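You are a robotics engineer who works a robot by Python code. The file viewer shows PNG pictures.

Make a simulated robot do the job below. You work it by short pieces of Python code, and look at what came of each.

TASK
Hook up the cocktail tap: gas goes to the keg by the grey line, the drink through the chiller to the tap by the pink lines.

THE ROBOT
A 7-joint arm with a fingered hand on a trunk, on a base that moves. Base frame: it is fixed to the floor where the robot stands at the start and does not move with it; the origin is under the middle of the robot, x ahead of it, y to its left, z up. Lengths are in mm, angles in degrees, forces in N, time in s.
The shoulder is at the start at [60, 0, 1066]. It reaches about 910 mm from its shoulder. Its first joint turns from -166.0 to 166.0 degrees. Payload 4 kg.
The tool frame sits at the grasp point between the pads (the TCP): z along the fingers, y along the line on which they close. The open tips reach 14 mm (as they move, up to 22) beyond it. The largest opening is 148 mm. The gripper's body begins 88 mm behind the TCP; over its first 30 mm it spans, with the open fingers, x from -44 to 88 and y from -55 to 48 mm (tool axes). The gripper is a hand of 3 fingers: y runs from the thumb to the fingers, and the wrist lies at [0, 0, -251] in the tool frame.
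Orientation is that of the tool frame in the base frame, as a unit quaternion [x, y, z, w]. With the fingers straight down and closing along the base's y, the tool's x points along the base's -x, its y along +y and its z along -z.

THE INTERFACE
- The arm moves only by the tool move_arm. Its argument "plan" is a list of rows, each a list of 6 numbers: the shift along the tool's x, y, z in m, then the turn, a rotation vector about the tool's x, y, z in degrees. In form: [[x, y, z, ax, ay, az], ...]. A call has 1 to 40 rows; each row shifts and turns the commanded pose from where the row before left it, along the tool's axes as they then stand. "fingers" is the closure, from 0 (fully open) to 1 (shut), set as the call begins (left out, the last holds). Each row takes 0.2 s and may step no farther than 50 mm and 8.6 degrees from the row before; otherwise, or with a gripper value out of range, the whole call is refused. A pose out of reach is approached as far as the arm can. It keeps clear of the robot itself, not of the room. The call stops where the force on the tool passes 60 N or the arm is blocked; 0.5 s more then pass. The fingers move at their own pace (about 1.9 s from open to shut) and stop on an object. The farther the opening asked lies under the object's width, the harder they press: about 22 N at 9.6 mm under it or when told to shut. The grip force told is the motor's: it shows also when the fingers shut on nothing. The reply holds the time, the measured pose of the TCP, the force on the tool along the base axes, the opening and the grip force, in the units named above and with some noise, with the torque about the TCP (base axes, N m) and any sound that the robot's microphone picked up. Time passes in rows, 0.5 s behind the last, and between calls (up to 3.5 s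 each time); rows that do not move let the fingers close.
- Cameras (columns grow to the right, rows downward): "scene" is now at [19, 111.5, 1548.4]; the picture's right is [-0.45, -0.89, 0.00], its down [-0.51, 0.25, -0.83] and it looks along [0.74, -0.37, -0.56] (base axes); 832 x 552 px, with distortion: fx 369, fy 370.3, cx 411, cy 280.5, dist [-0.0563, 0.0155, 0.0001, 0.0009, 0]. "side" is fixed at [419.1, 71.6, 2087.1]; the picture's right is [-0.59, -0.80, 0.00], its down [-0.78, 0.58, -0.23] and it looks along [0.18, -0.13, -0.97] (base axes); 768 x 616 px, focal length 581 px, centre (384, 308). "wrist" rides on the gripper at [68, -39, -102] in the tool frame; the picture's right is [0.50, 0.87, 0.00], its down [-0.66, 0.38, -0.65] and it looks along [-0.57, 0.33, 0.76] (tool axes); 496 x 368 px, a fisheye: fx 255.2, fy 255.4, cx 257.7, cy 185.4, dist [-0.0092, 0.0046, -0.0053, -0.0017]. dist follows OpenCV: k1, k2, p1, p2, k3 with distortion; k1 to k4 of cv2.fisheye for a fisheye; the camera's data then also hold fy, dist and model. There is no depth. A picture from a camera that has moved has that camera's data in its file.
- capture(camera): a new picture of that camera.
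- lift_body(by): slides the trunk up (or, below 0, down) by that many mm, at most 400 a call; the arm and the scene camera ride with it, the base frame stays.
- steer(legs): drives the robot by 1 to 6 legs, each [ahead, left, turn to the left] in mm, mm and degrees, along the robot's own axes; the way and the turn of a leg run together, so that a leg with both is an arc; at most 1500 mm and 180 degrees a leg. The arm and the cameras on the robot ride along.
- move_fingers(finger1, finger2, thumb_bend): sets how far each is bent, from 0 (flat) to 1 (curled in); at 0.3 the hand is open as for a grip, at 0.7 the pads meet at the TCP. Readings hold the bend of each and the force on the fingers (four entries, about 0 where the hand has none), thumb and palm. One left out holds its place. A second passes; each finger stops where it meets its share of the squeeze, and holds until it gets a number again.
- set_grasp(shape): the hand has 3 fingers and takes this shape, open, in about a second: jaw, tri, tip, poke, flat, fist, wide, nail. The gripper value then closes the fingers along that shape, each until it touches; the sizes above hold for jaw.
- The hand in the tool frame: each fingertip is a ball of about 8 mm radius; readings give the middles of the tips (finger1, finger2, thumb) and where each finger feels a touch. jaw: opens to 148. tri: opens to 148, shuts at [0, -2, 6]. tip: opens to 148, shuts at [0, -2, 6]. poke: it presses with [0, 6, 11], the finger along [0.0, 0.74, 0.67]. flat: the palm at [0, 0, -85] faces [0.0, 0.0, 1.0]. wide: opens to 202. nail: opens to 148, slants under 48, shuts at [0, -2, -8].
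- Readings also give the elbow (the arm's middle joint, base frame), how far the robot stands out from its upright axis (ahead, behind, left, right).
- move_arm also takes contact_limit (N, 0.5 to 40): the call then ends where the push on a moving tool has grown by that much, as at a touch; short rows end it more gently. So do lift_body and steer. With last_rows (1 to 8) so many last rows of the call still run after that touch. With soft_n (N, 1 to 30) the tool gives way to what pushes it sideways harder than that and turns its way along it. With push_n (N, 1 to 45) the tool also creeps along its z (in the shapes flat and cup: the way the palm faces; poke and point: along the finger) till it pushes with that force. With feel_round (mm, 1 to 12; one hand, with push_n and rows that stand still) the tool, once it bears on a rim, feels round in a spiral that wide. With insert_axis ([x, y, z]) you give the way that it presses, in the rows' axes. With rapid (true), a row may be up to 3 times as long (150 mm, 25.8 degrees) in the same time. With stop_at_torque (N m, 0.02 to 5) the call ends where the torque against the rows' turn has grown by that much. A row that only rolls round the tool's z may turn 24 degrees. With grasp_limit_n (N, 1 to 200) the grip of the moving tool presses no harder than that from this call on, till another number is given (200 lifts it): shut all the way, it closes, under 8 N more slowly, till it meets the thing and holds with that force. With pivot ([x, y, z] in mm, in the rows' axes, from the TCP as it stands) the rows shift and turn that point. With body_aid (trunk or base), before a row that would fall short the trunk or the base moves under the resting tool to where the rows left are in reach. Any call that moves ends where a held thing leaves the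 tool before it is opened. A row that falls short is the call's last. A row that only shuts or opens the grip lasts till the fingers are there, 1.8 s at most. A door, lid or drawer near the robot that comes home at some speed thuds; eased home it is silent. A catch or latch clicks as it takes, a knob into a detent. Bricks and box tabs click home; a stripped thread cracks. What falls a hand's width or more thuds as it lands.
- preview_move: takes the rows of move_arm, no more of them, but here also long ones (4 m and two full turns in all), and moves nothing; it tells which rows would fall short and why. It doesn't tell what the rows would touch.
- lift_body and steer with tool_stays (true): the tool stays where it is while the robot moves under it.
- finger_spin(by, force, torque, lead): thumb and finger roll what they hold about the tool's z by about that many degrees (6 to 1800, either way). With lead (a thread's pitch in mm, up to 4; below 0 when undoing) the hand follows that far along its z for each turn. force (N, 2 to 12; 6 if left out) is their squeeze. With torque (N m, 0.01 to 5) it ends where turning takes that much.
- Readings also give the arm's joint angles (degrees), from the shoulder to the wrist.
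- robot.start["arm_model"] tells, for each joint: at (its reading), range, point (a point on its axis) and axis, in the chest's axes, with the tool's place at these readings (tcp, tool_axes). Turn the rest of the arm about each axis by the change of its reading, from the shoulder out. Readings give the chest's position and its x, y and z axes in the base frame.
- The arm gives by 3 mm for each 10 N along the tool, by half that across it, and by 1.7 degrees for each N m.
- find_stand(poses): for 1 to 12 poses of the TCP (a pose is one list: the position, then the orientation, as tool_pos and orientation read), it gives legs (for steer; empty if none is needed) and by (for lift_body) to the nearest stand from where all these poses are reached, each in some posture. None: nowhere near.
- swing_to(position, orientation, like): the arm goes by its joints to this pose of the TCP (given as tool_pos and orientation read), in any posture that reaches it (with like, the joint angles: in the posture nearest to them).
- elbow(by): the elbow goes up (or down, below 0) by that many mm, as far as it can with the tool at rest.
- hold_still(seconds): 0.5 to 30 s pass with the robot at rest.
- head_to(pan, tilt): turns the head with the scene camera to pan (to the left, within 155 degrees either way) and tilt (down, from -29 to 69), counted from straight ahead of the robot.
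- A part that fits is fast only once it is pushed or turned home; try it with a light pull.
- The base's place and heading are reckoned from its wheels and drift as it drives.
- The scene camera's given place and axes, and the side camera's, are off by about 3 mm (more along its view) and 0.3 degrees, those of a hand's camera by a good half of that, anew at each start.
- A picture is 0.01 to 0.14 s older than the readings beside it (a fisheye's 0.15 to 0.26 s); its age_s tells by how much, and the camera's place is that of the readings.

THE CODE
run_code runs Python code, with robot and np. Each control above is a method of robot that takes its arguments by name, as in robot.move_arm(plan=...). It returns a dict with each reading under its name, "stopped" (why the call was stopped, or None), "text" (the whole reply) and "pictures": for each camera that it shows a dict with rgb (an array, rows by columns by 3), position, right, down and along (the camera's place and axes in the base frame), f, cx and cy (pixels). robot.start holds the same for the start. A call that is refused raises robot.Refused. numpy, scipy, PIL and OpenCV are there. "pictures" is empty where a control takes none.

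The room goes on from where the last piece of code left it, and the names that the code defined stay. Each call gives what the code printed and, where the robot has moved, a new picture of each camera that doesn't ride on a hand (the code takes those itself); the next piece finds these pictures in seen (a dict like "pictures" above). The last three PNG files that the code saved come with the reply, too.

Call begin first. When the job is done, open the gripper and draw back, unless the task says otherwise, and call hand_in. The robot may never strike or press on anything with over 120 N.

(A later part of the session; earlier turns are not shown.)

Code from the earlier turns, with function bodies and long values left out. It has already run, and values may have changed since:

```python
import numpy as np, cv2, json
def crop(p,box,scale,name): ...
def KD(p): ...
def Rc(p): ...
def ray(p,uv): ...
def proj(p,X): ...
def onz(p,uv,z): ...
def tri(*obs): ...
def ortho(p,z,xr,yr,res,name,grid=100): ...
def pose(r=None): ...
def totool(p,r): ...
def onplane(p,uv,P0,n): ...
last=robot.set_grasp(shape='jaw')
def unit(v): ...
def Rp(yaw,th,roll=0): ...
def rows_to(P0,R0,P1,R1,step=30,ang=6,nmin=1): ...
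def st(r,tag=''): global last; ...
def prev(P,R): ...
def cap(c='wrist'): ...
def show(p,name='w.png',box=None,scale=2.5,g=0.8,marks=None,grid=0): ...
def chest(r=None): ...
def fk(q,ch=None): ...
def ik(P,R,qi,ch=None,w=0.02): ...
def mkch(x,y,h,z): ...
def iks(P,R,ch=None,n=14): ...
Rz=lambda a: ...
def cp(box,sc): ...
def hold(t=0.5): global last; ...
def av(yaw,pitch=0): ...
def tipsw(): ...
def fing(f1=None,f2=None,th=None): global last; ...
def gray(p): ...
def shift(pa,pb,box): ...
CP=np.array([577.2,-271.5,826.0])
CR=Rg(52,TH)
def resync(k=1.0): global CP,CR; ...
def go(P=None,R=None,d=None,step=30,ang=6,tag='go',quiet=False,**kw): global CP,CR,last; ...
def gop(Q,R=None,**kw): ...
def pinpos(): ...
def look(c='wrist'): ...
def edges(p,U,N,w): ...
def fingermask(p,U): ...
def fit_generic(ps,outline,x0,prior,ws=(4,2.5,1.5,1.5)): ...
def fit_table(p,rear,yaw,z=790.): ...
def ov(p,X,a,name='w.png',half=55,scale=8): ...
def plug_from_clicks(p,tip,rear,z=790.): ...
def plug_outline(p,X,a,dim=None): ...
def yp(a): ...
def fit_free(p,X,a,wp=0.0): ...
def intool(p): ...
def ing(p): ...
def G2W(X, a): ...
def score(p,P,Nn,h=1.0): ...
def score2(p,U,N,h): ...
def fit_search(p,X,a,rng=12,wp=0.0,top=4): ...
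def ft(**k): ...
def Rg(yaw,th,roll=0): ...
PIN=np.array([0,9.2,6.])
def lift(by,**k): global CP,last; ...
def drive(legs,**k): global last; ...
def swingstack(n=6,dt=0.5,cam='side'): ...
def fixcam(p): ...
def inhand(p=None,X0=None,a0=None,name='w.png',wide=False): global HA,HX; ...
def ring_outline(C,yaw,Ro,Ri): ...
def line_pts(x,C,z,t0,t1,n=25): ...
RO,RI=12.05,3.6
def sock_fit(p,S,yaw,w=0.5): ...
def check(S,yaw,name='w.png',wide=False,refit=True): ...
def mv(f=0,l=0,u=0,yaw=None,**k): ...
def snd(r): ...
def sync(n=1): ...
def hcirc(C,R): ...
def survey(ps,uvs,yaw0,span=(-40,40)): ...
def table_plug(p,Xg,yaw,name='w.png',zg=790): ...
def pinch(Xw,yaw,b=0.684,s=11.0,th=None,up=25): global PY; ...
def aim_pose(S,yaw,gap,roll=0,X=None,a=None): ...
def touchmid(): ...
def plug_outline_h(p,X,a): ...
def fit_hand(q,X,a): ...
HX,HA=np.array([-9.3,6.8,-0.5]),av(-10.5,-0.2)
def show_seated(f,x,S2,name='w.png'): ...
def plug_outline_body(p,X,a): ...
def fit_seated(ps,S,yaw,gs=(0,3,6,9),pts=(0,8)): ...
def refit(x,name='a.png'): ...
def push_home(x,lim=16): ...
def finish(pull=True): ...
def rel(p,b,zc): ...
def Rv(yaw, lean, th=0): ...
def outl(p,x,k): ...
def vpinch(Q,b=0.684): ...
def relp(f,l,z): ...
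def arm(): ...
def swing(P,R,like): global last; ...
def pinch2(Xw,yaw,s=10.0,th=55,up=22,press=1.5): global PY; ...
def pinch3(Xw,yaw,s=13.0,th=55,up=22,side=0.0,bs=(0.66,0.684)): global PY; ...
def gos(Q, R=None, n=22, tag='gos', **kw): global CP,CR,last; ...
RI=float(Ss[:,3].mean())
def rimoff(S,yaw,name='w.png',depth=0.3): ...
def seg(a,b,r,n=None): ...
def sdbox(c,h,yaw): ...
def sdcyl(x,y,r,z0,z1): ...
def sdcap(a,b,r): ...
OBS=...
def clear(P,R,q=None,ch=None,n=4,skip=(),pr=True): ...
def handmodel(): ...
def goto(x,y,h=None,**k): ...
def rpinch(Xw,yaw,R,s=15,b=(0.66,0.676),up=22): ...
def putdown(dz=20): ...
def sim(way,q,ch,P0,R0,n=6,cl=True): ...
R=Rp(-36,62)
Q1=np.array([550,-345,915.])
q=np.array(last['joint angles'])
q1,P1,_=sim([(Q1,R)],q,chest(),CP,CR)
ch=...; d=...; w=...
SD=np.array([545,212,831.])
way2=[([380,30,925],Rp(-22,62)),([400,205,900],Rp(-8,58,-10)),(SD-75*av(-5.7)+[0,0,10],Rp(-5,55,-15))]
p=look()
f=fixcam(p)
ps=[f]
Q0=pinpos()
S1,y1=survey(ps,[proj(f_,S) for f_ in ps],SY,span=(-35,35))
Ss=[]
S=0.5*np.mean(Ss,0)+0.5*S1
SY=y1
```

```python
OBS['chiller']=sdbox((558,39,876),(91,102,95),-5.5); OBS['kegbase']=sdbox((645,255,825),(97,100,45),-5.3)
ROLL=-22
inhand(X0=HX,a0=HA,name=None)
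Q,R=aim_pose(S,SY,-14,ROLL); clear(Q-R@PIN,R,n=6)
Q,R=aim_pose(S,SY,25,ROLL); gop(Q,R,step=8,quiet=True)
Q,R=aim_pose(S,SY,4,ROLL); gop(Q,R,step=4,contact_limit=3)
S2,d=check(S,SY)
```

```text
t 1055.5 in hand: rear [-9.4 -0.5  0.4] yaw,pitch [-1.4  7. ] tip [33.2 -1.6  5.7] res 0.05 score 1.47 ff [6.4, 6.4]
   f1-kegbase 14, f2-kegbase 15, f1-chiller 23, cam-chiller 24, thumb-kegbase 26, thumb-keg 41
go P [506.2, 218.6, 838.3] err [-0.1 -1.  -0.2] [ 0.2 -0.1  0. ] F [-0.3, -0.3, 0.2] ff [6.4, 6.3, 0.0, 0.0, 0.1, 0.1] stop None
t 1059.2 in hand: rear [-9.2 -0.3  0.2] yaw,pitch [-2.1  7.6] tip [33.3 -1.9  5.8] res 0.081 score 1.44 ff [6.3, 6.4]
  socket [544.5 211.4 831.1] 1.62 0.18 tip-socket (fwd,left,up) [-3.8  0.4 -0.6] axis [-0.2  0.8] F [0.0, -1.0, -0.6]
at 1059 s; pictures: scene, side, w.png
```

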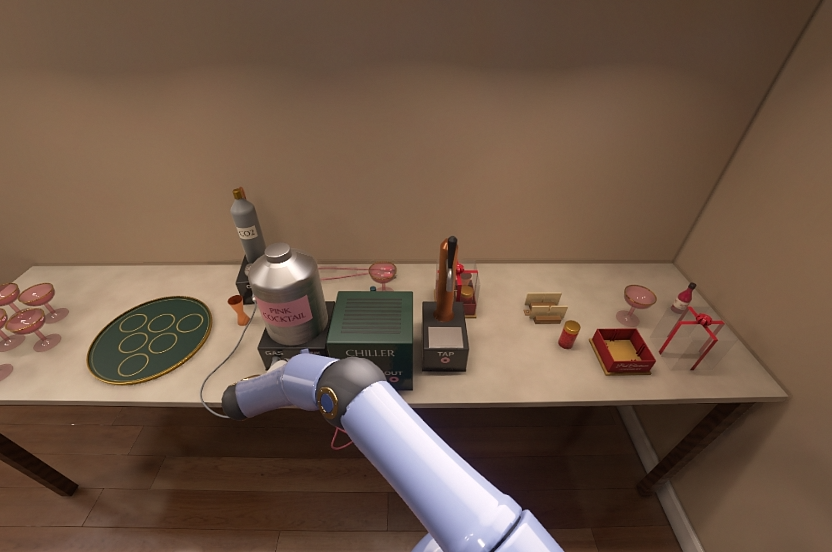

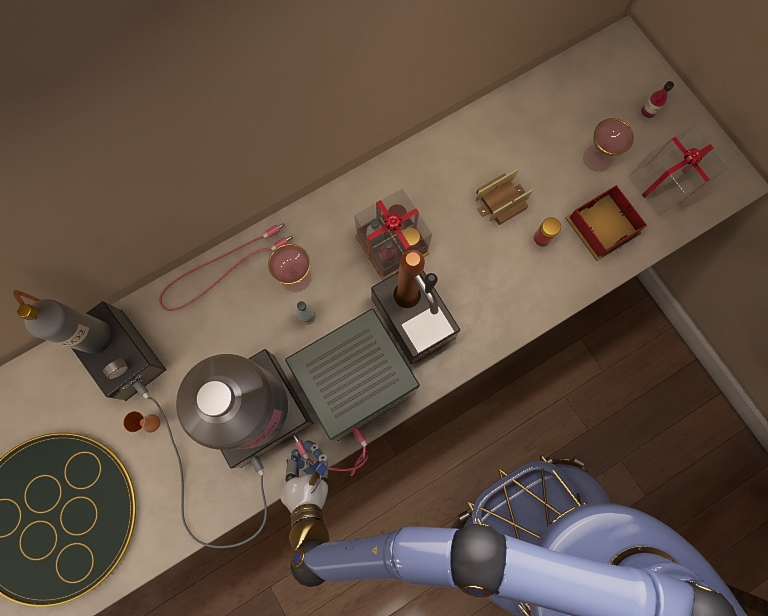

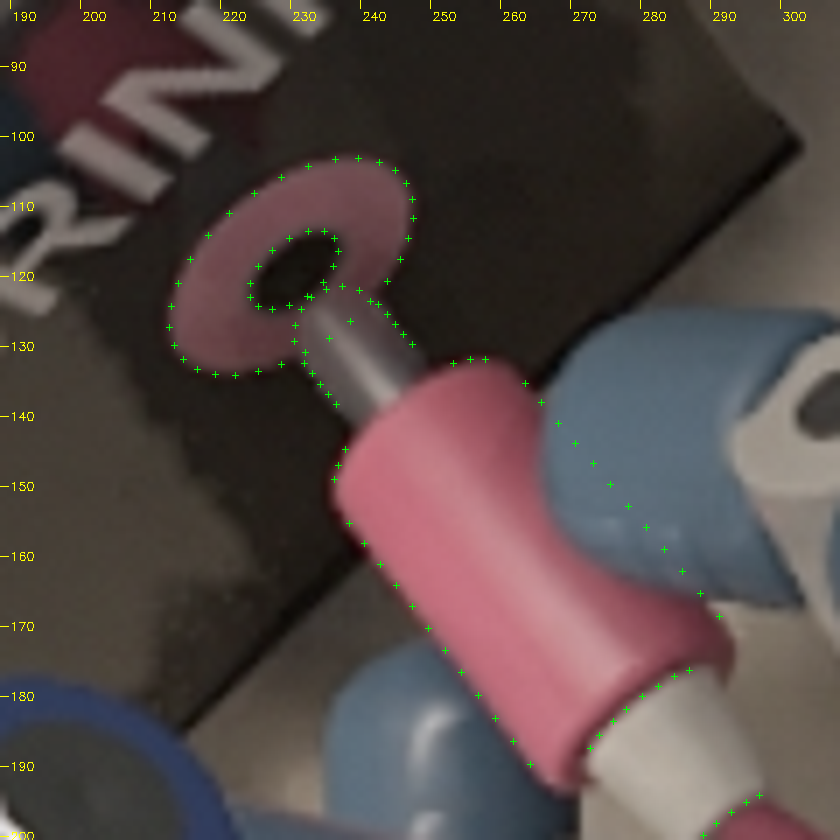

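```python
S=S2.copy()
mv(0,-0.5,1.2,quiet=True); P0=CP.copy()
r=mv(17,0,0,step=0.7,contact_limit=3); print((CP-P0)@Rz(SY), np.array(last['force'])@Rz(SY), last.get('touch')); snd(r)
S3,d=check(S,SY)
```

```text
go P [517.0, 218.0, 839.2] err [-6.2  0.4 -0.5] [0.2 0.  0.1] F [-1.7, -0.8, 1.5] ff [6.9, 6.5, 0.0, 0.0, 0.1, 0.0] stop stopped in row 16: the force on the tool changed by as much as was asked; the commanded pose now lies on the row's line, as far along as the tool got
[10.8 -0.1 -0.5] [-1.6 -1.   1.5] [[8.6, 6.6, 6.7], [-8.4, 7.1, 7.6], None]
t 1063.8 in hand: rear [-8.6  1.5 -2.4] yaw,pitch [-6.4 12.9] tip [33.1 -3.2  7.2] res 0.115 score 1.29 ff [7.0, 6.6]
  socket [545.3 210.5 831. ] 1.34 0.28 tip-socket (fwd,left,up) [ 6.  -0.2  2.3] axis [-2.2  7.4] F [-2.1, -0.4, 0.7]
at 1064 s; pictures: scene, side, w.png
```

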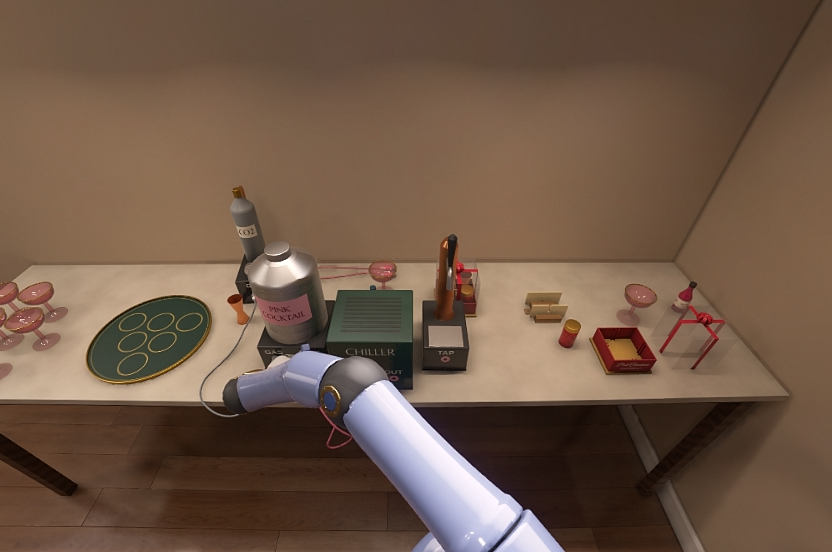

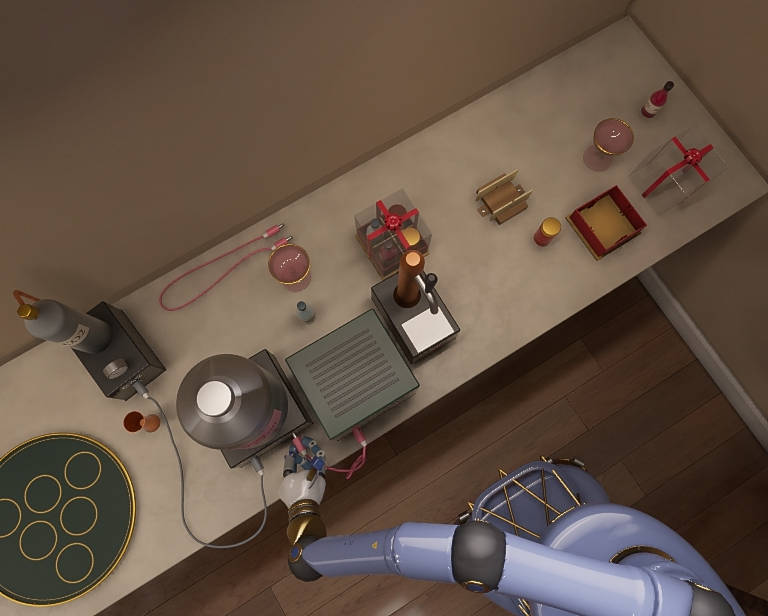

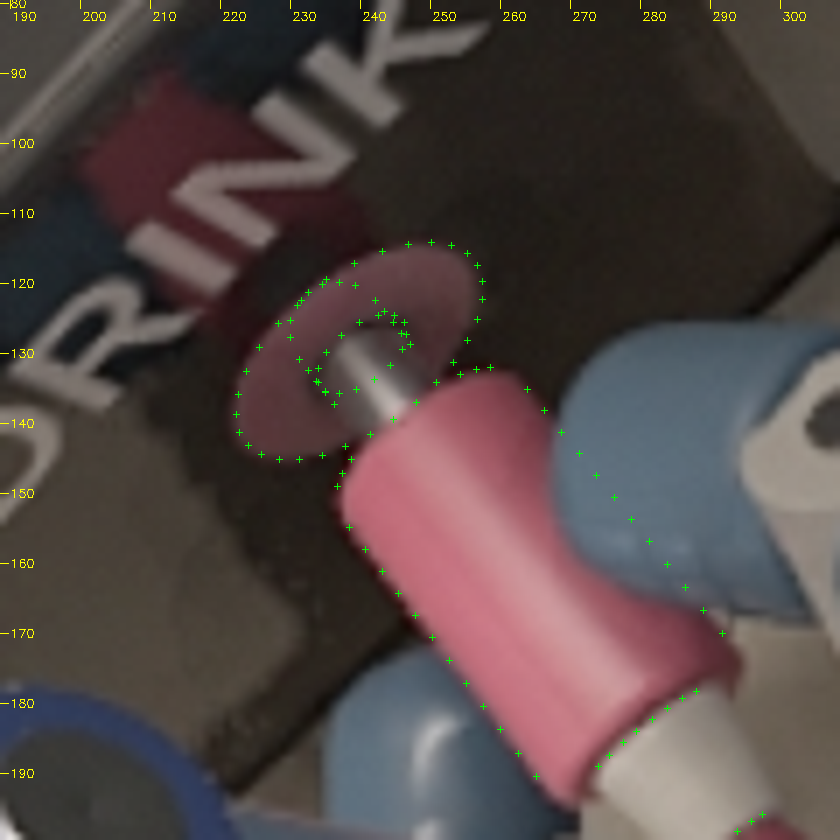

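```python
S=S3.copy(); P0=CP.copy()
r=mv(7,0,1.0,step=0.5,contact_limit=6); print((CP-P0)@Rz(SY), np.array(last['force'])@Rz(SY), last.get('touch'),last['finger forces']); snd(r)
xx,S2=refit(None,'w.png')
```

```text
go P [521.2, 219.4, 842.4] err [-2.8  2.   2.2] [-0.   0.1 -0.1] F [-4.7, 0.4, 0.4] ff [7.3, 6.8, 0.0, 0.1, 0.0, 0.1] stop None
[7. 0. 1.] [-4.7 -0.   0.4] [[8.6, 7.9, 6.1], [-8.0, 8.3, 7.3], None] [7.3, 6.8, 0.0, 0.1, 0.0, 0.1]
front-socket [-6.5  0.3  0.9] axis [-2.4  1.5] 1.39 0.02
at 1068 s; pictures: scene, side, w.png
```

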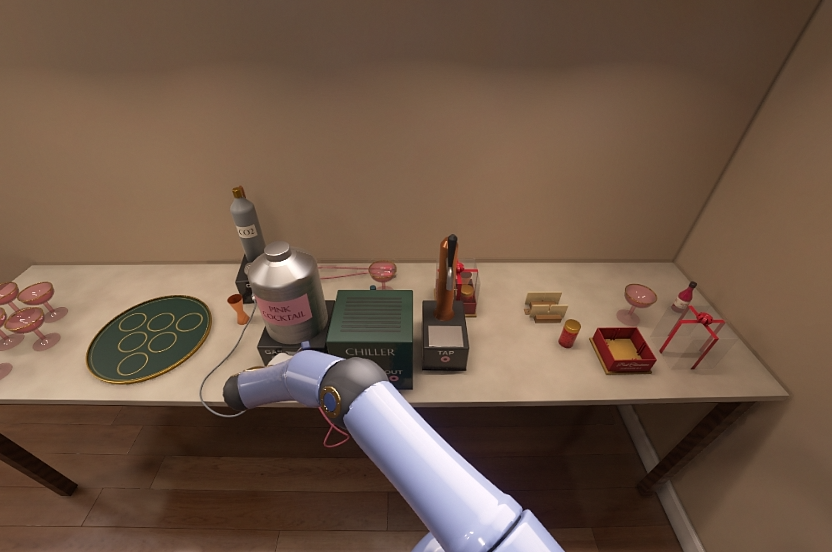

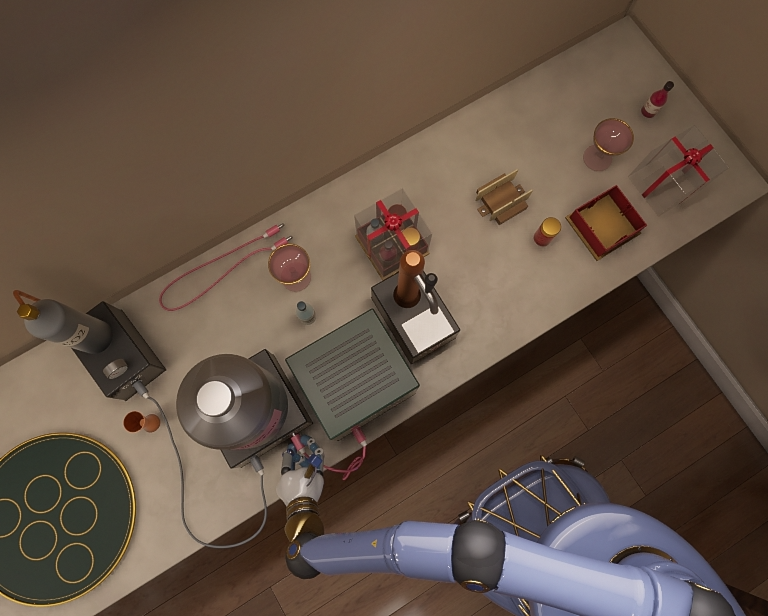

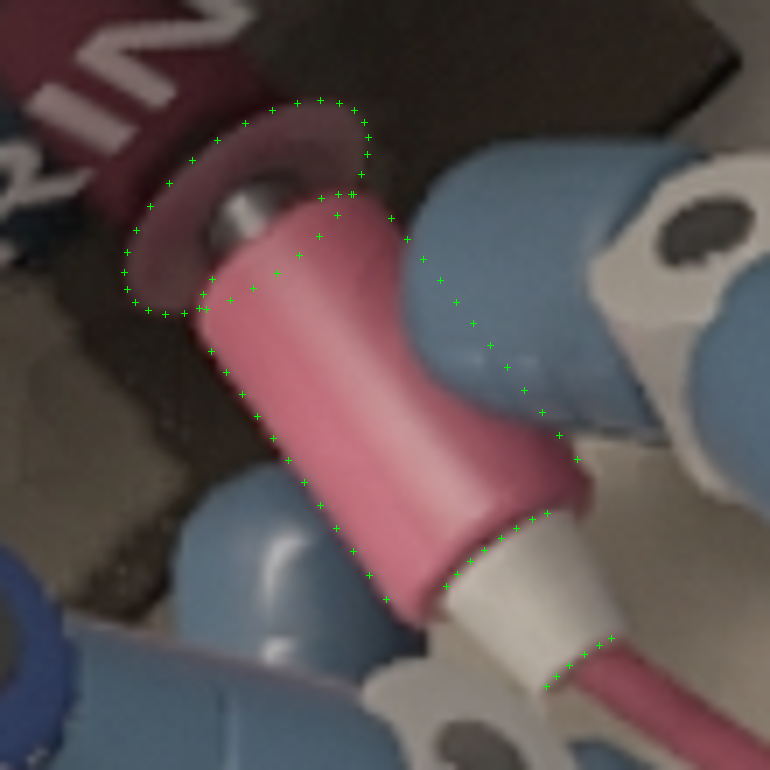

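```python
S=S2.copy(); P0=CP.copy()
r=mv(6,0,0.6,step=0.5,contact_limit=7); print((CP-P0)@Rz(SY), np.array(last['force'])@Rz(SY), last.get('touch'),last['finger forces']); snd(r)
xx,S2=refit(None,'w.png')
```

```text
go P [526.2, 217.6, 840.8] err [-3.7  0.8 -0. ] [-0.   0.1 -0.1] F [-6.1, -0.6, 0.7] ff [5.6, 4.0, 0.1, 0.1, 0.0, 0.0] stop None
[ 6.  -0.   0.6] [-6.  -1.1  0.7] [[8.3, 8.5, 6.4], [-8.9, 11.1, 6.1], None] [5.6, 4.0, 0.1, 0.1, 0.0, 0.0]
front-socket [-5.6  0.6  1. ] axis [-3.2  3.8] 1.39 0.05
at 1071 s; pictures: scene, side, w.png
```

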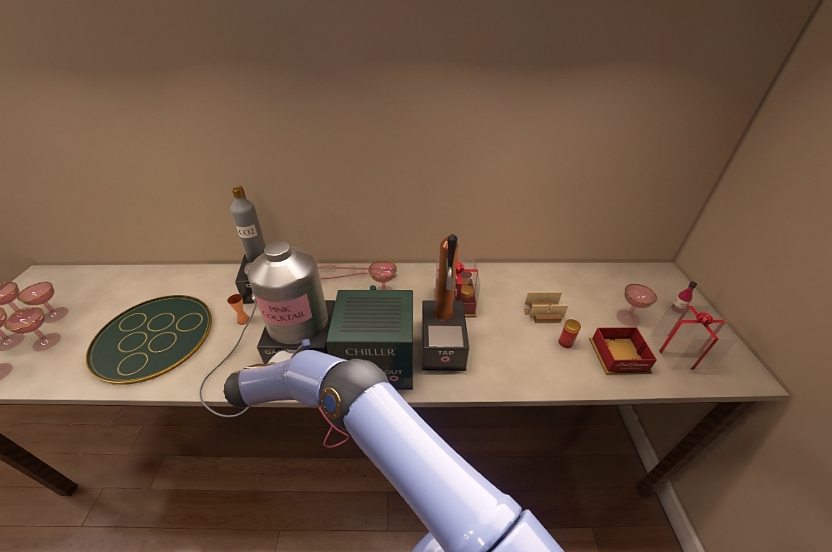

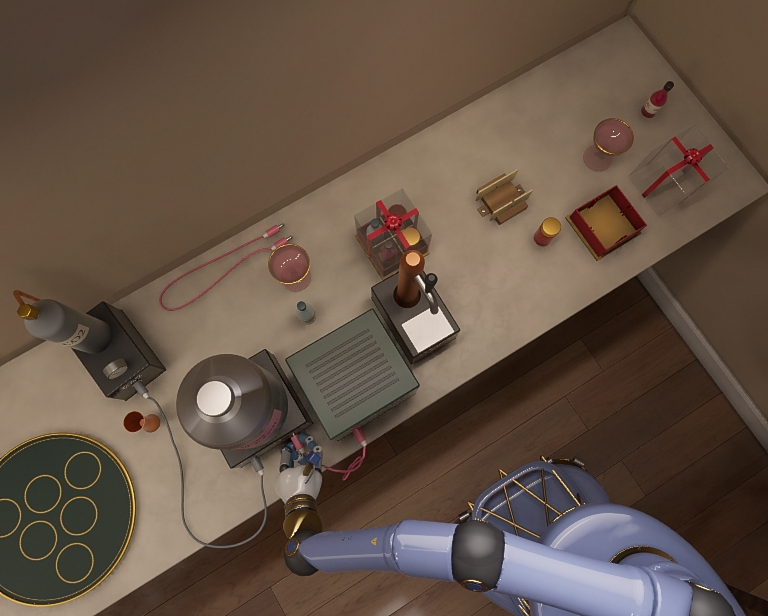

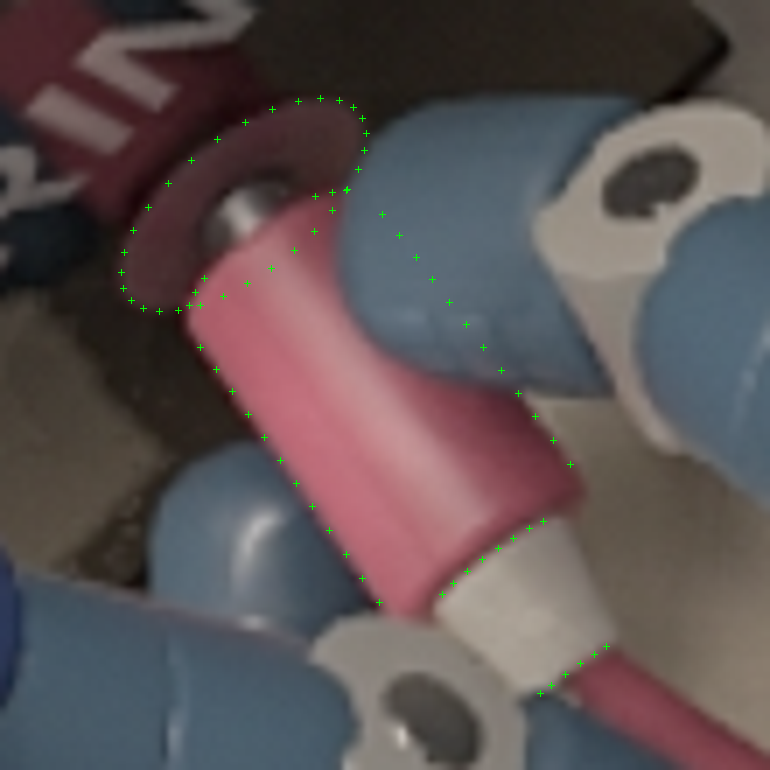

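```python
S=S2.copy()
mv(-4.5,0,0,step=0.7); print(np.array(last['force'])@Rz(SY))
fing(0.612,0.612,None); resync(0.7)
R=Rp(SY,56,-12); Qb=S-50*av(SY)+[0,0,2]
clear(Qb+20*av(SY)-R@PIN,R)
gop(Qb,R,step=5,ang=3)
xx,S2=refit(None,'w.png'); S=S2.copy(); print(S,xx)
```

```text
go P [524.9, 217.9, 840.9] err [-0.6  0.7  0.1] [ 0.1 -0.3  0. ] F [0.4, -1.9, -1.6] ff [4.5, 3.5, 0.1, 0.0, 0.1, 0.1] stop None
[ 0.6 -1.9 -1.6]
fing [0.61, 0.61, 1.0] [[21.8, 12.4, 5.7], [-22.1, 13.2, 5.6], [-0.1, 27.8, -37.7]] ff [0.0, 0.0, 0.1, 0.0, 0.0, 0.0] grip 0.0 F [-0.2, 0.0, -0.7]
   cam-chiller 17, f1-chiller 18, f1-kegbase 18, f2-kegbase 18
go P [499.4, 216.3, 842.0] err [ 1.  -0.1  0.3] [-0.2  0.2 -0.1] F [0.3, 0.6, -0.5] ff [0.0, 0.1, 0.0, 0.0, 0.0, 0.0] stop None
front-socket [-5.7  0.6  0.6] axis [-2.1  1.7] 1.66 0.08
[544.6 210.5 830.5] [509.3 215.4 830.1  -7.3   1.7]
at 1076 s; pictures: scene, side, w.png
```

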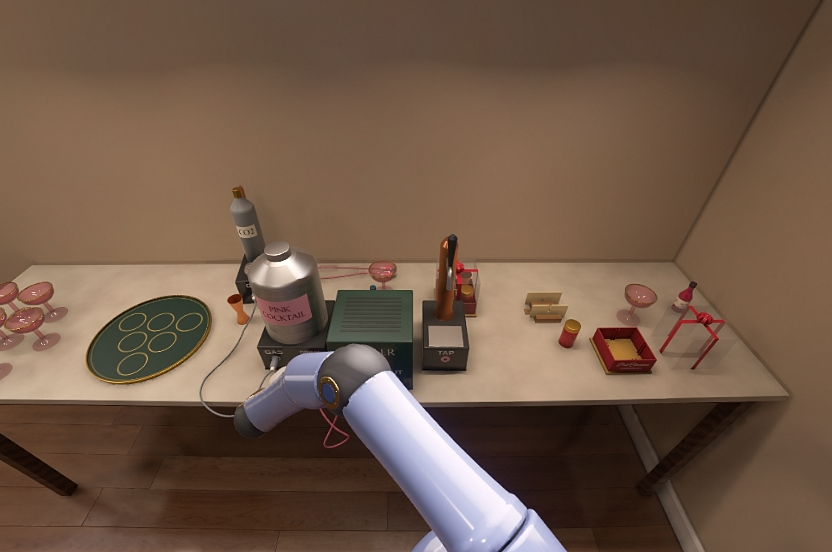

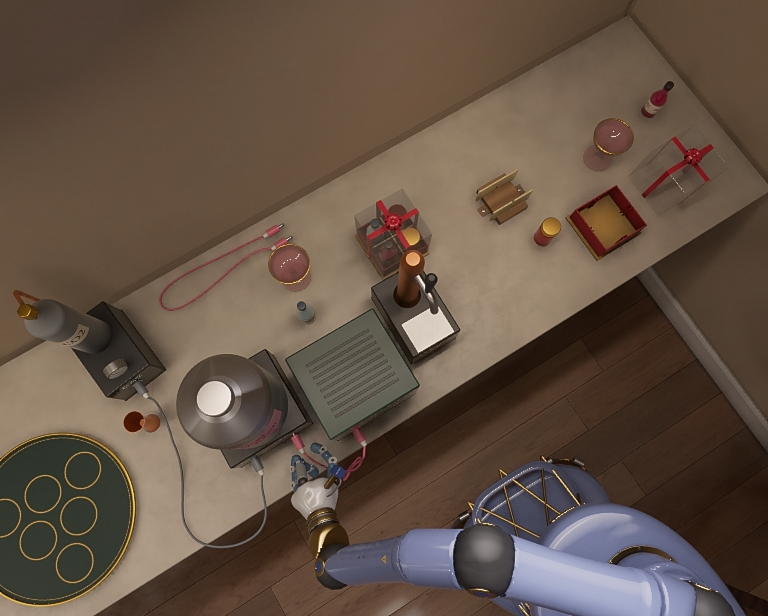

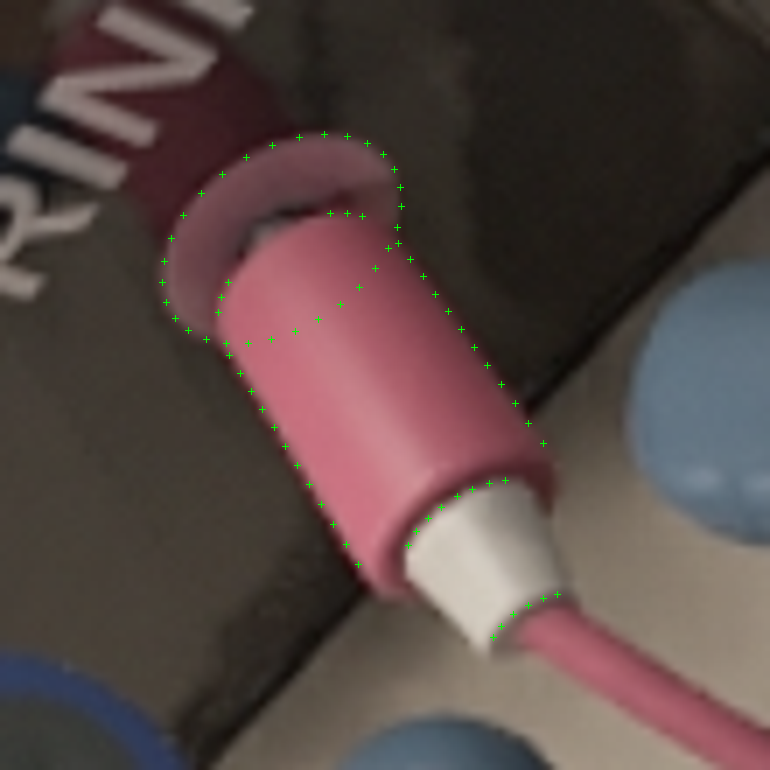

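```python
push_home(np.array([509.3,215.0,830.2]),lim=20)
```

```text
fing [0.69, 0.69, 1.0] [[9.5, 4.3, 7.5], [-8.7, 4.2, 6.5], [0.6, 27.6, -41.0]] ff [9.8, 9.3, 0.1, 0.0, 0.1, 0.1] grip 9.1 F [-2.2, 0.1, 1.1]
[[6.0, 4.6, 10.5], [-3.7, 6.0, 12.2], None]
go P [507.8, 217.3, 844.3] err [-7.9  0.6  0.9] [-0.3  0.8 -0.4] F [-21.2, -0.7, 0.1] ff [16.7, 11.9, 0.1, 0.0, 0.1, 0.0] stop None
[ 8.1 -0.1  2.4]
SOUND ['heard: snap']
[[11.1, 7.3, 6.2], [-8.2, 5.6, 5.7], [-0.1, 27.5, -39.0]] [[9.0, 5.4, 14.2], [-6.5, 6.0, 13.4], None]
[-22.5, -3.1, -0.1]
at 1086 s; pictures: scene, side, w.png
```

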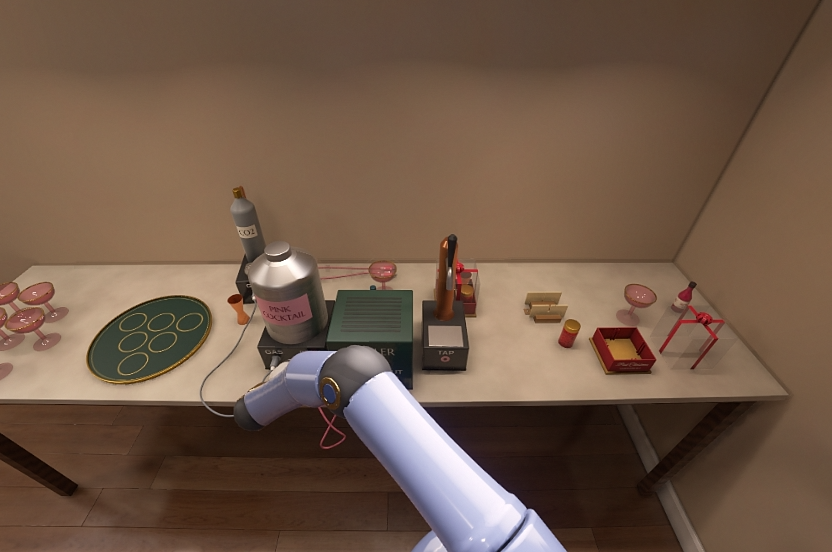

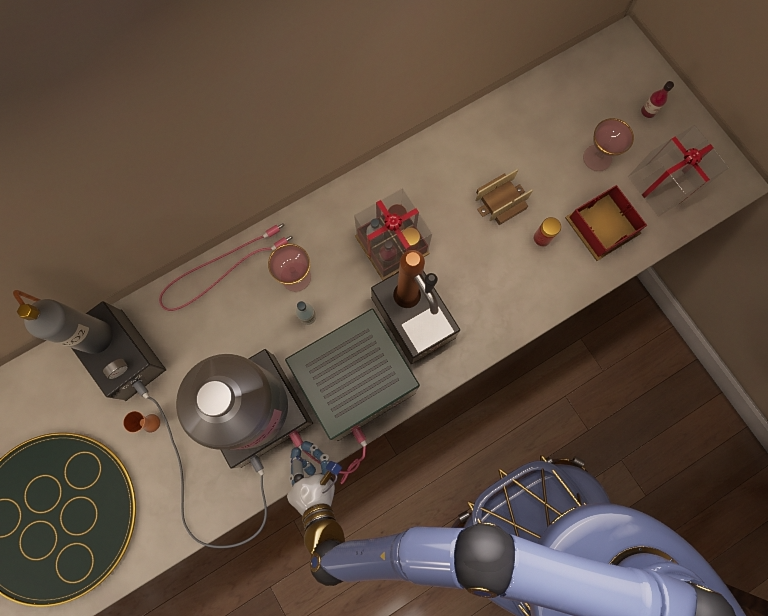

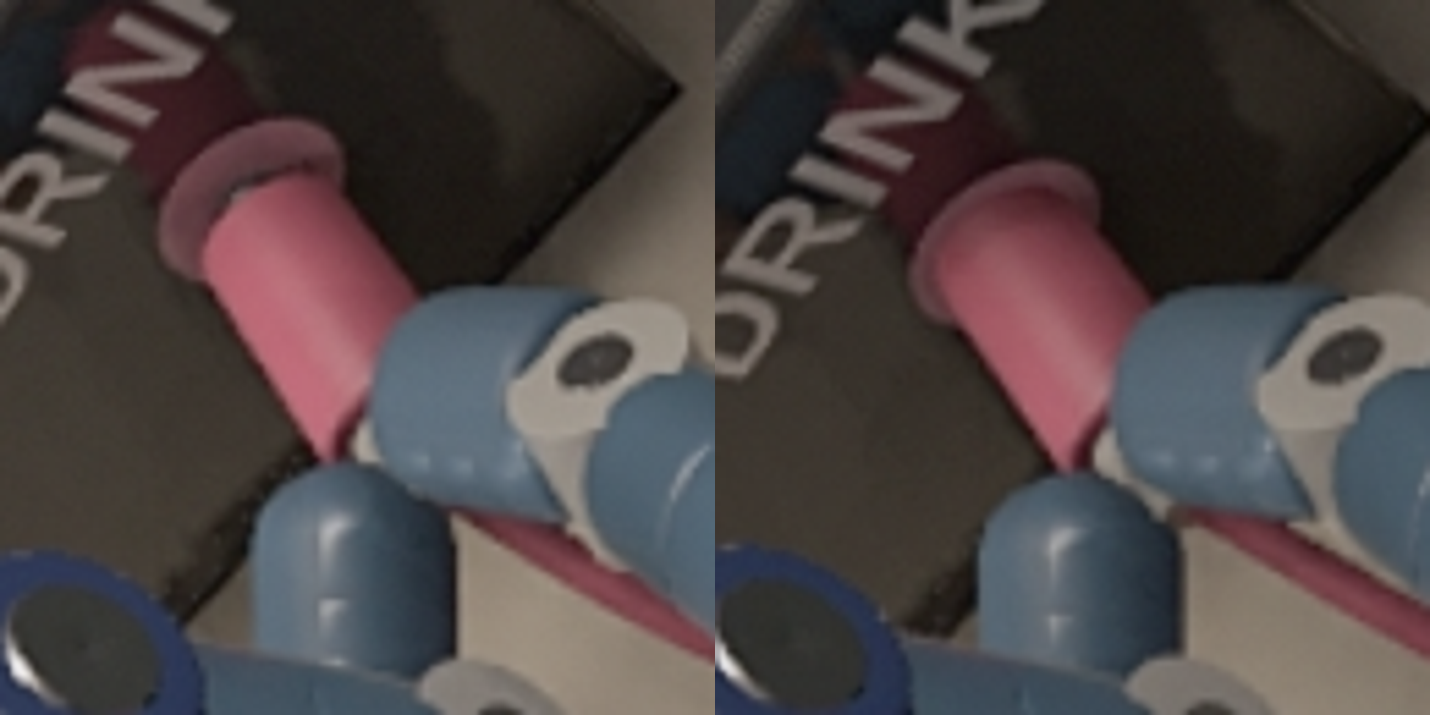

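```python
r=mv(-7.5,step=1); print('relaxed',last['force'])
fing(0.61,0.61,None); hold(); resync()
R=Rp(SY,56,-22); Qb=S-22*av(SY)+[0,0,0.5]; clear(Qb-R@PIN,R)
gop(Qb,R,step=3,ang=2,contact_limit=3)
fing(0.662,0.662,None); F0=np.array(last['force'])
r=mv(-3,step=0.5); hold(1); print('pull',np.array(last['mean force'])@Rz(SY),'before',F0@Rz(SY)); snd(r)
mv(2,step=0.5,quiet=True)
fing(0.605,0.605,None)
mv(-30,0,14,step=6,quiet=True); sync()
xx,S2=refit(None,'w.png')
```

```text
go P [508.6, 220.4, 845.5] err [8.3 2.4 1.2] [ 0.2 -0.6  0.5] F [-0.9, 1.4, 0.1] ff [0.0, 0.0, 0.0, 0.0, 0.0, 0.1] stop stopped in row 8: the held thing left the tool; the commanded pose is now the measured one
relaxed [-0.9, 1.4, 0.1]
fing [0.61, 0.61, 1.0] [[22.2, 12.8, 6.3], [-21.0, 12.5, 6.8], [-0.1, 27.9, -38.2]] ff [0.0, 0.1, 0.0, 0.0, 0.0, 0.0] grip 0.0 F [0.3, -0.5, -0.7]
   f1-kegbase 14, f2-kegbase 14, f1-chiller 21, cam-chiller 29
go P [521.8, 216.3, 841.2] err [-1.5 -0.3  0.1] [-0.1  0.3 -0.1] F [-0.1, 1.6, 0.2] ff [0.0, 0.1, 0.0, 0.1, 0.1, 0.1] stop None
fing [0.66, 0.66, 1.0] [[13.9, 6.2, 5.7], [-14.5, 7.0, 6.5], [-0.1, 27.9, -38.2]] ff [7.1, 6.4, 0.1, 0.1, 0.0, 0.0] grip 6.3 F [-2.4, -1.9, 0.2]
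go P [522.4, 215.4, 840.4] err [ 2.1 -1.5 -0.7] [-0.1  0.1 -0. ] F [4.0, -1.3, -0.6] ff [6.2, 6.1, 0.0, 0.2, 0.0, 0.1] stop None
pull [ 2.9 -1.4 -0.1] before [-2.2 -2.1  0.2]
fing [0.6, 0.6, 1.0] [[22.8, 14.3, 5.6], [-23.0, 12.8, 5.5], [-0.1, 27.9, -38.2]] ff [0.0, 0.0, 0.1, 0.0, 0.0, 0.0] grip 0.0 F [-0.1, 0.5, -1.0]
front-socket [-0.1 -0.2  0.8] axis [-0.7 -1.2] 1.57 0.06
at 1102 s; pictures: scene, side, w.png
```

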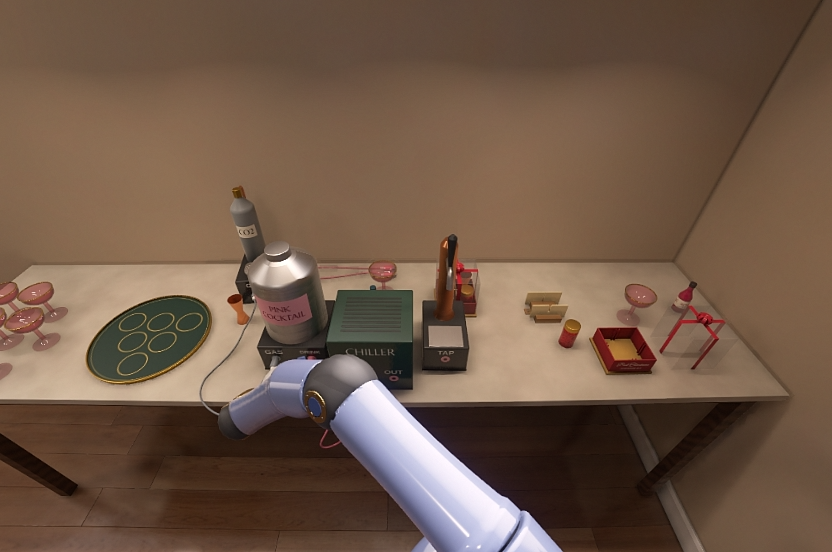

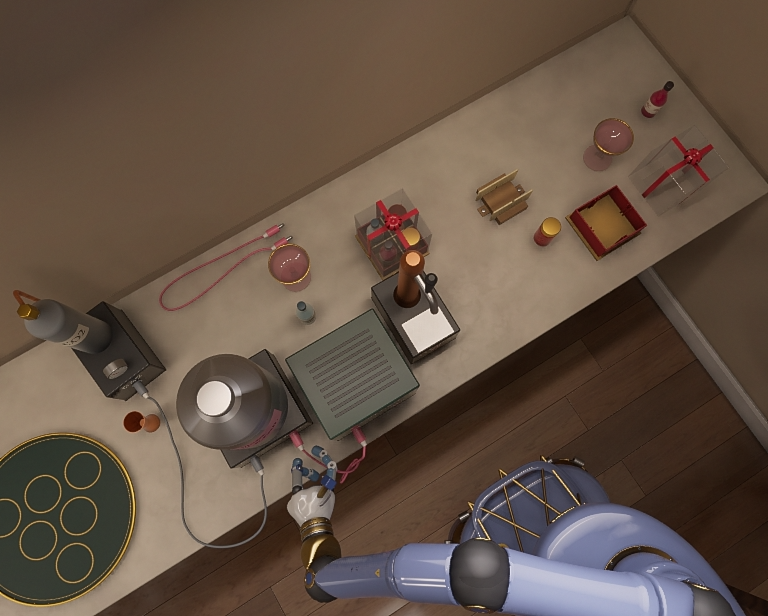

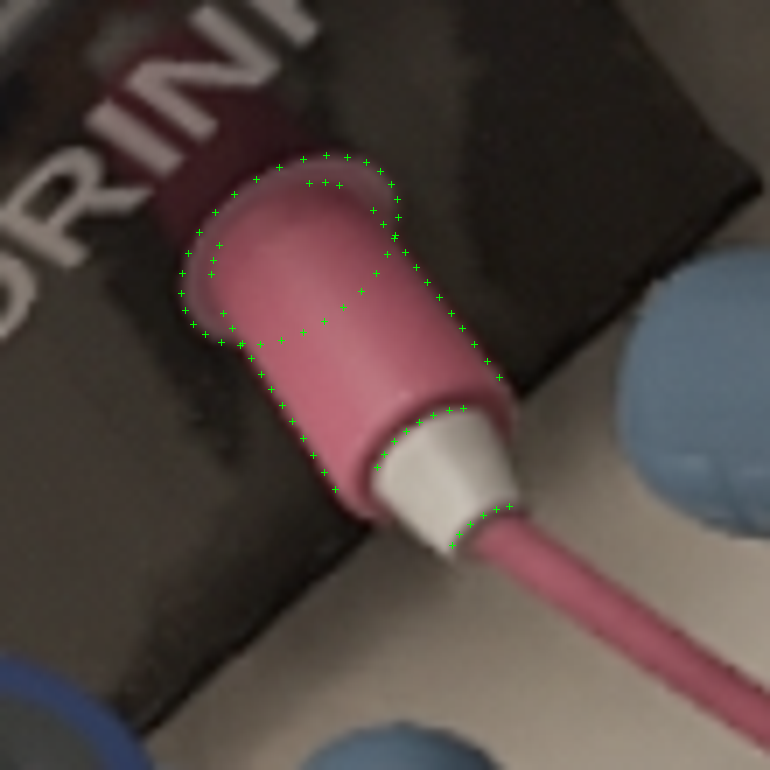

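```python
mv(-60,0,60,step=15,quiet=True)
way=[([380,150,1020],Rp(-30,30)),([330,-40,1090],Rp(-90,10)),([320,-120,1090],Rp(-150,10)),([320,-150,1090],Rp(-210,10)),([320,-160,1090],Rp(-270,5,-10))]
q=np.array(last['joint angles']); q1,P1,R1=sim(way,q,chest(),CP,CR)
ch=mkch(150,10,-5.5,1150); P0,R0,_=fk(q1,ch); print(P0); clear(P0,R0,q1,ch)
sim([([700,10,1060],Rp(90,5,-15)),([900,-20,980],Rp(90,10,-22))],q1,ch,P0,R0)
```

```text
[ 380  150 1020] [-21.  40.  45.  94. -64.  68. -66.] 0.0 el [ 155.  -58. 1387.] wr [ 276.  210. 1247.] d 503.0   f1-chiller 63, f2-chiller 85, thumb-chiller 95
[ 330  -40 1090] [ 12.  19.  45. 104. -24.  69. -54.] 0.0 el [  66. -159. 1457.] wr [ 330.   -4. 1344.] d 466.0   f2-chiller 102, f1-chiller 121, thumb-chiller 142
[ 320 -120 1090] [ 16.  16.  33. 104. -13.  72. -15.] 0.0 el [  55. -171. 1461.] wr [ 351. -102. 1344.] d 465.0   f2-chiller 153, f1-chiller 182, thumb-chiller 194
[ 320 -150 1090] [ 17.  15.  23. 104.  -1.  71.  30.] 0.0 el [  48. -177. 1463.] wr [ 351. -168. 1344.] d 464.0   f1-chiller 176, f1-spout 195, palm-handle 197
[ 320 -160 1090] [ 17.   3.  18. 119.   7.  49.  81.] 0.0 el [ -18. -152. 1481.] wr [ 275. -173. 1343.] d 397.0   f1-chiller 179, f1-spout 187, f1-spout2 190
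[ 596.8   -1.3 1100.4]
   palm-handle 85, f1-tower 90, thumb-handle 97, thumb-tower 98
[ 700   10 1060] [ 10.  18.  18. 107.  -1.  41.  90.] 0.0 el [ 346.  -23. 1459.] wr [ 634.   -3. 1308.] d 452.0   f2-chiller 82, palm-tower 99, f2-tower 107
[900 -20 980] [ 9. 54. 17. 63. -2. 44. 83.] 0.0 el [ 496.  -59. 1319.] wr [ 805.  -56. 1216.] d 601.0   f2-glass 71, cam-wall 89, f1-wall 89
at 1104 s; pictures: scene, side
```

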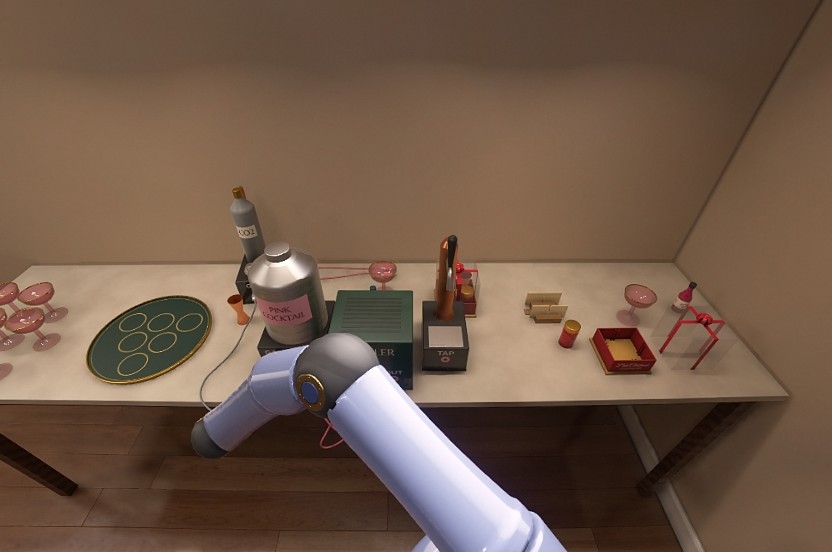

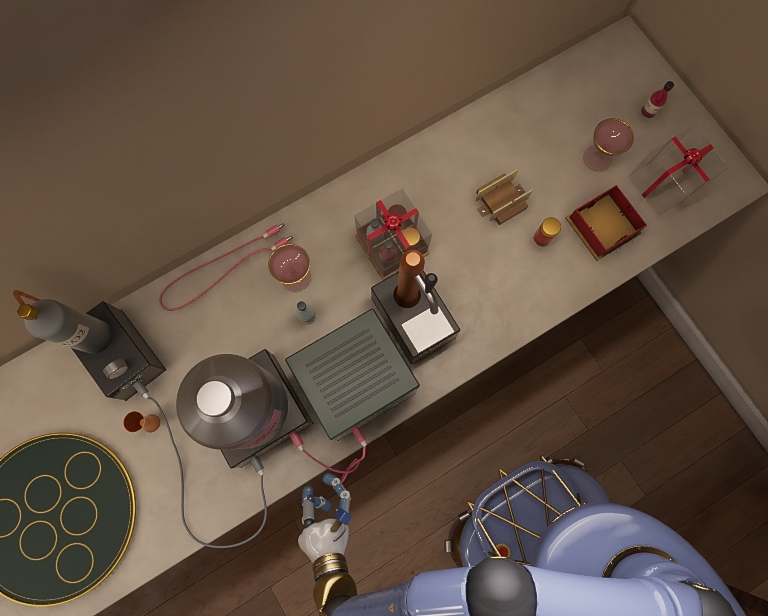

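```python
for Q_,R_ in way:
    r=gop(Q_,R_,step=30,ang=7,quiet=True)
    if r['stopped']: break
goto(-100,45); arm()
b=last['robot x, y, heading']; 
drive([[150,0,0]]); arm()
p=look(); show(p,'w.png',scale=2,grid=50)
```

```text
base [-106.7, 46.1, -5.8] tool [339.7, 31.1, 1095.8] stop None ff [0.0, 0.0, 0.0, 0.0, 0.0, 0.0]
q [ 16.2   2.1  17.8 119.4   6.6  49.1  81.1] elbow [3.0, 34.0, 1477.5] wrist [ 298.   10. 1342.] chest [-104.1, 45.2, 1143.9] out [512.0, 347.0, 329.0, 298.0]
base [43.7, 28.3, -6.3] tool [491.9, 14.7, 1097.3] stop None ff [0.1, 0.0, 0.0, 0.0, 0.0, 0.1]
q [ 16.2   2.1  17.8 119.4   6.6  49.1  81.1] elbow [152.5, 17.8, 1476.9] wrist [ 448.   -5. 1342.] chest [46.3, 30.6, 1144.3] out [512.0, 322.0, 329.0, 300.0]
at 1120 s; pictures: scene, side, w.png
```

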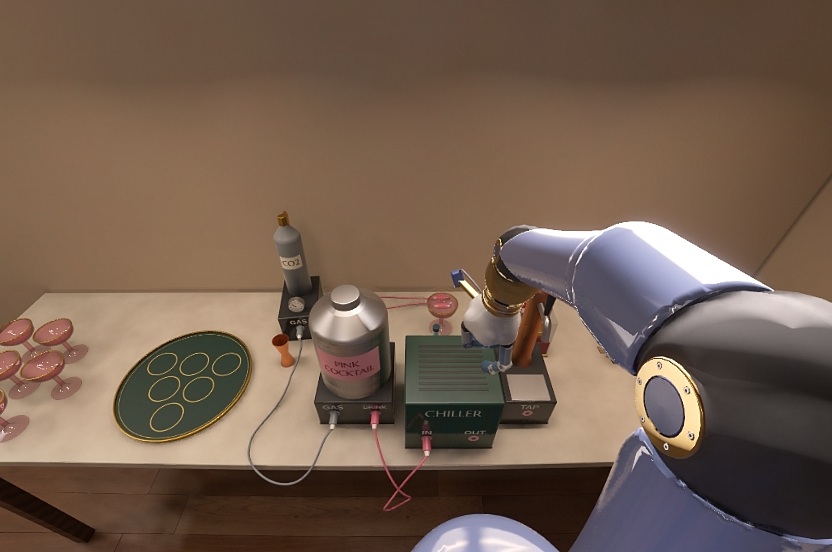

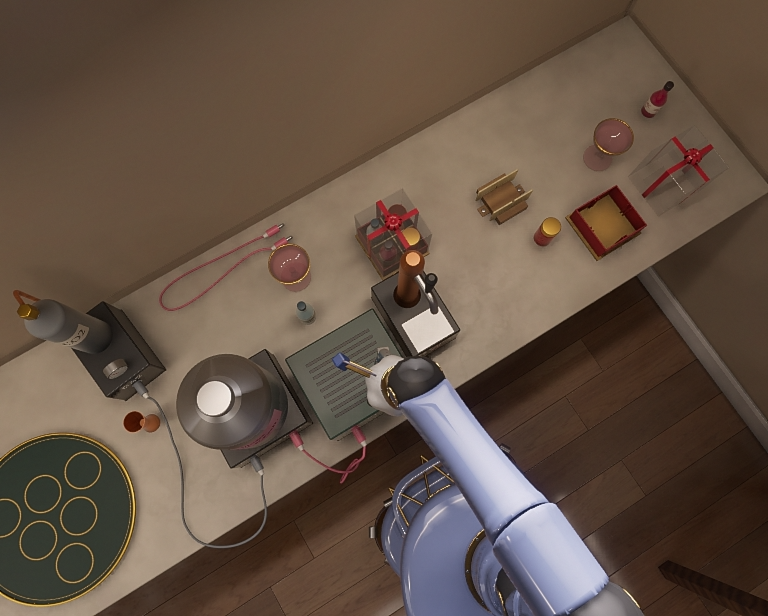

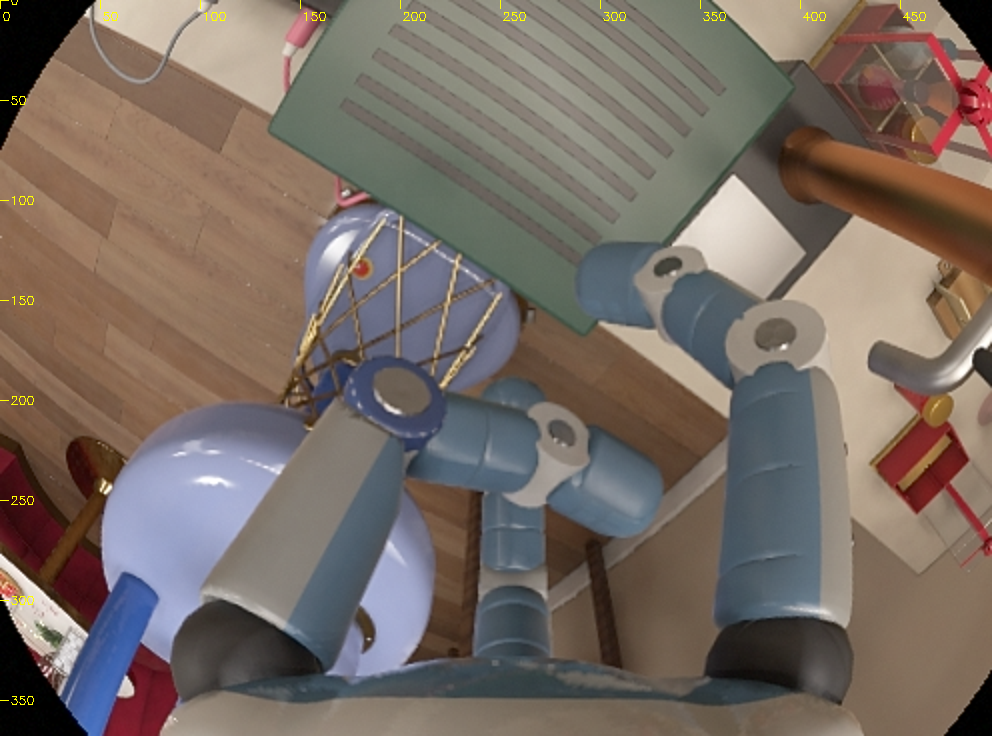

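```python
print('loop',tri((seen['scene'],(385,510)),(seen['side'],(343,482))),tri((seen['scene'],(410,498)),(seen['side'],(362,462))))
drive([[110,0,0]],contact_limit=10); arm()
q=np.array(last['joint angles'])
way=[([720,20,1060],Rp(90,5,-15)),([860,-50,990],Rp(90,10,-20))]
sim(way,q,chest(),CP,CR)
for Q_,R_ in way:
    r=gop(Q_,R_,step=25,ang=6,quiet=True)
    if r['stopped']: break
pv=[fixcam(look())]; show(pv[0],'w.png',scale=2,grid=50); arm()
```

```text
loop (array([405.1, 205.2, 634.9]), array([1., 1.])) (array([416.1, 141.6, 661.6]), array([2.6, 2.6]))
base [155.6, 19.7, -6.0] tool [599.1, 6.6, 1097.1] stop None ff [0.0, 0.0, 0.0, 0.1, 0.0, 0.0]
q [ 16.2   2.1  17.8 119.4   6.6  49.1  81.1] elbow [261.2, 3.1, 1479.6] wrist [ 556.  -15. 1342.] chest [154.0, 20.1, 1143.9] out [512.0, 350.0, 329.0, 300.0]
[ 720   20 1060] [  9.  20.  17. 103.  -2.  43.  91.] 0.0 el [ 361.  -14. 1448.] wr [ 654.    7. 1308.] d 469.0   f2-chiller 87, palm-tower 107, thumb-keg 110
[860 -50 990] [15. 47. 19. 73. -0. 43. 78.] 0.0 el [ 470.  -72. 1348.] wr [ 773.  -86. 1229.] d 574.0   f2-glass 83, neck-tower 97, f1-glass 98
q [14.2 47.1 17.4 72.8  1.1 43.7 77.2] elbow [473.8, -70.4, 1345.3] wrist [ 773.  -88. 1227.] chest [153.8, 18.2, 1143.0] out [757.0, 350.0, 329.0, 300.0]
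at 1127 s; pictures: scene, side, w.png
```

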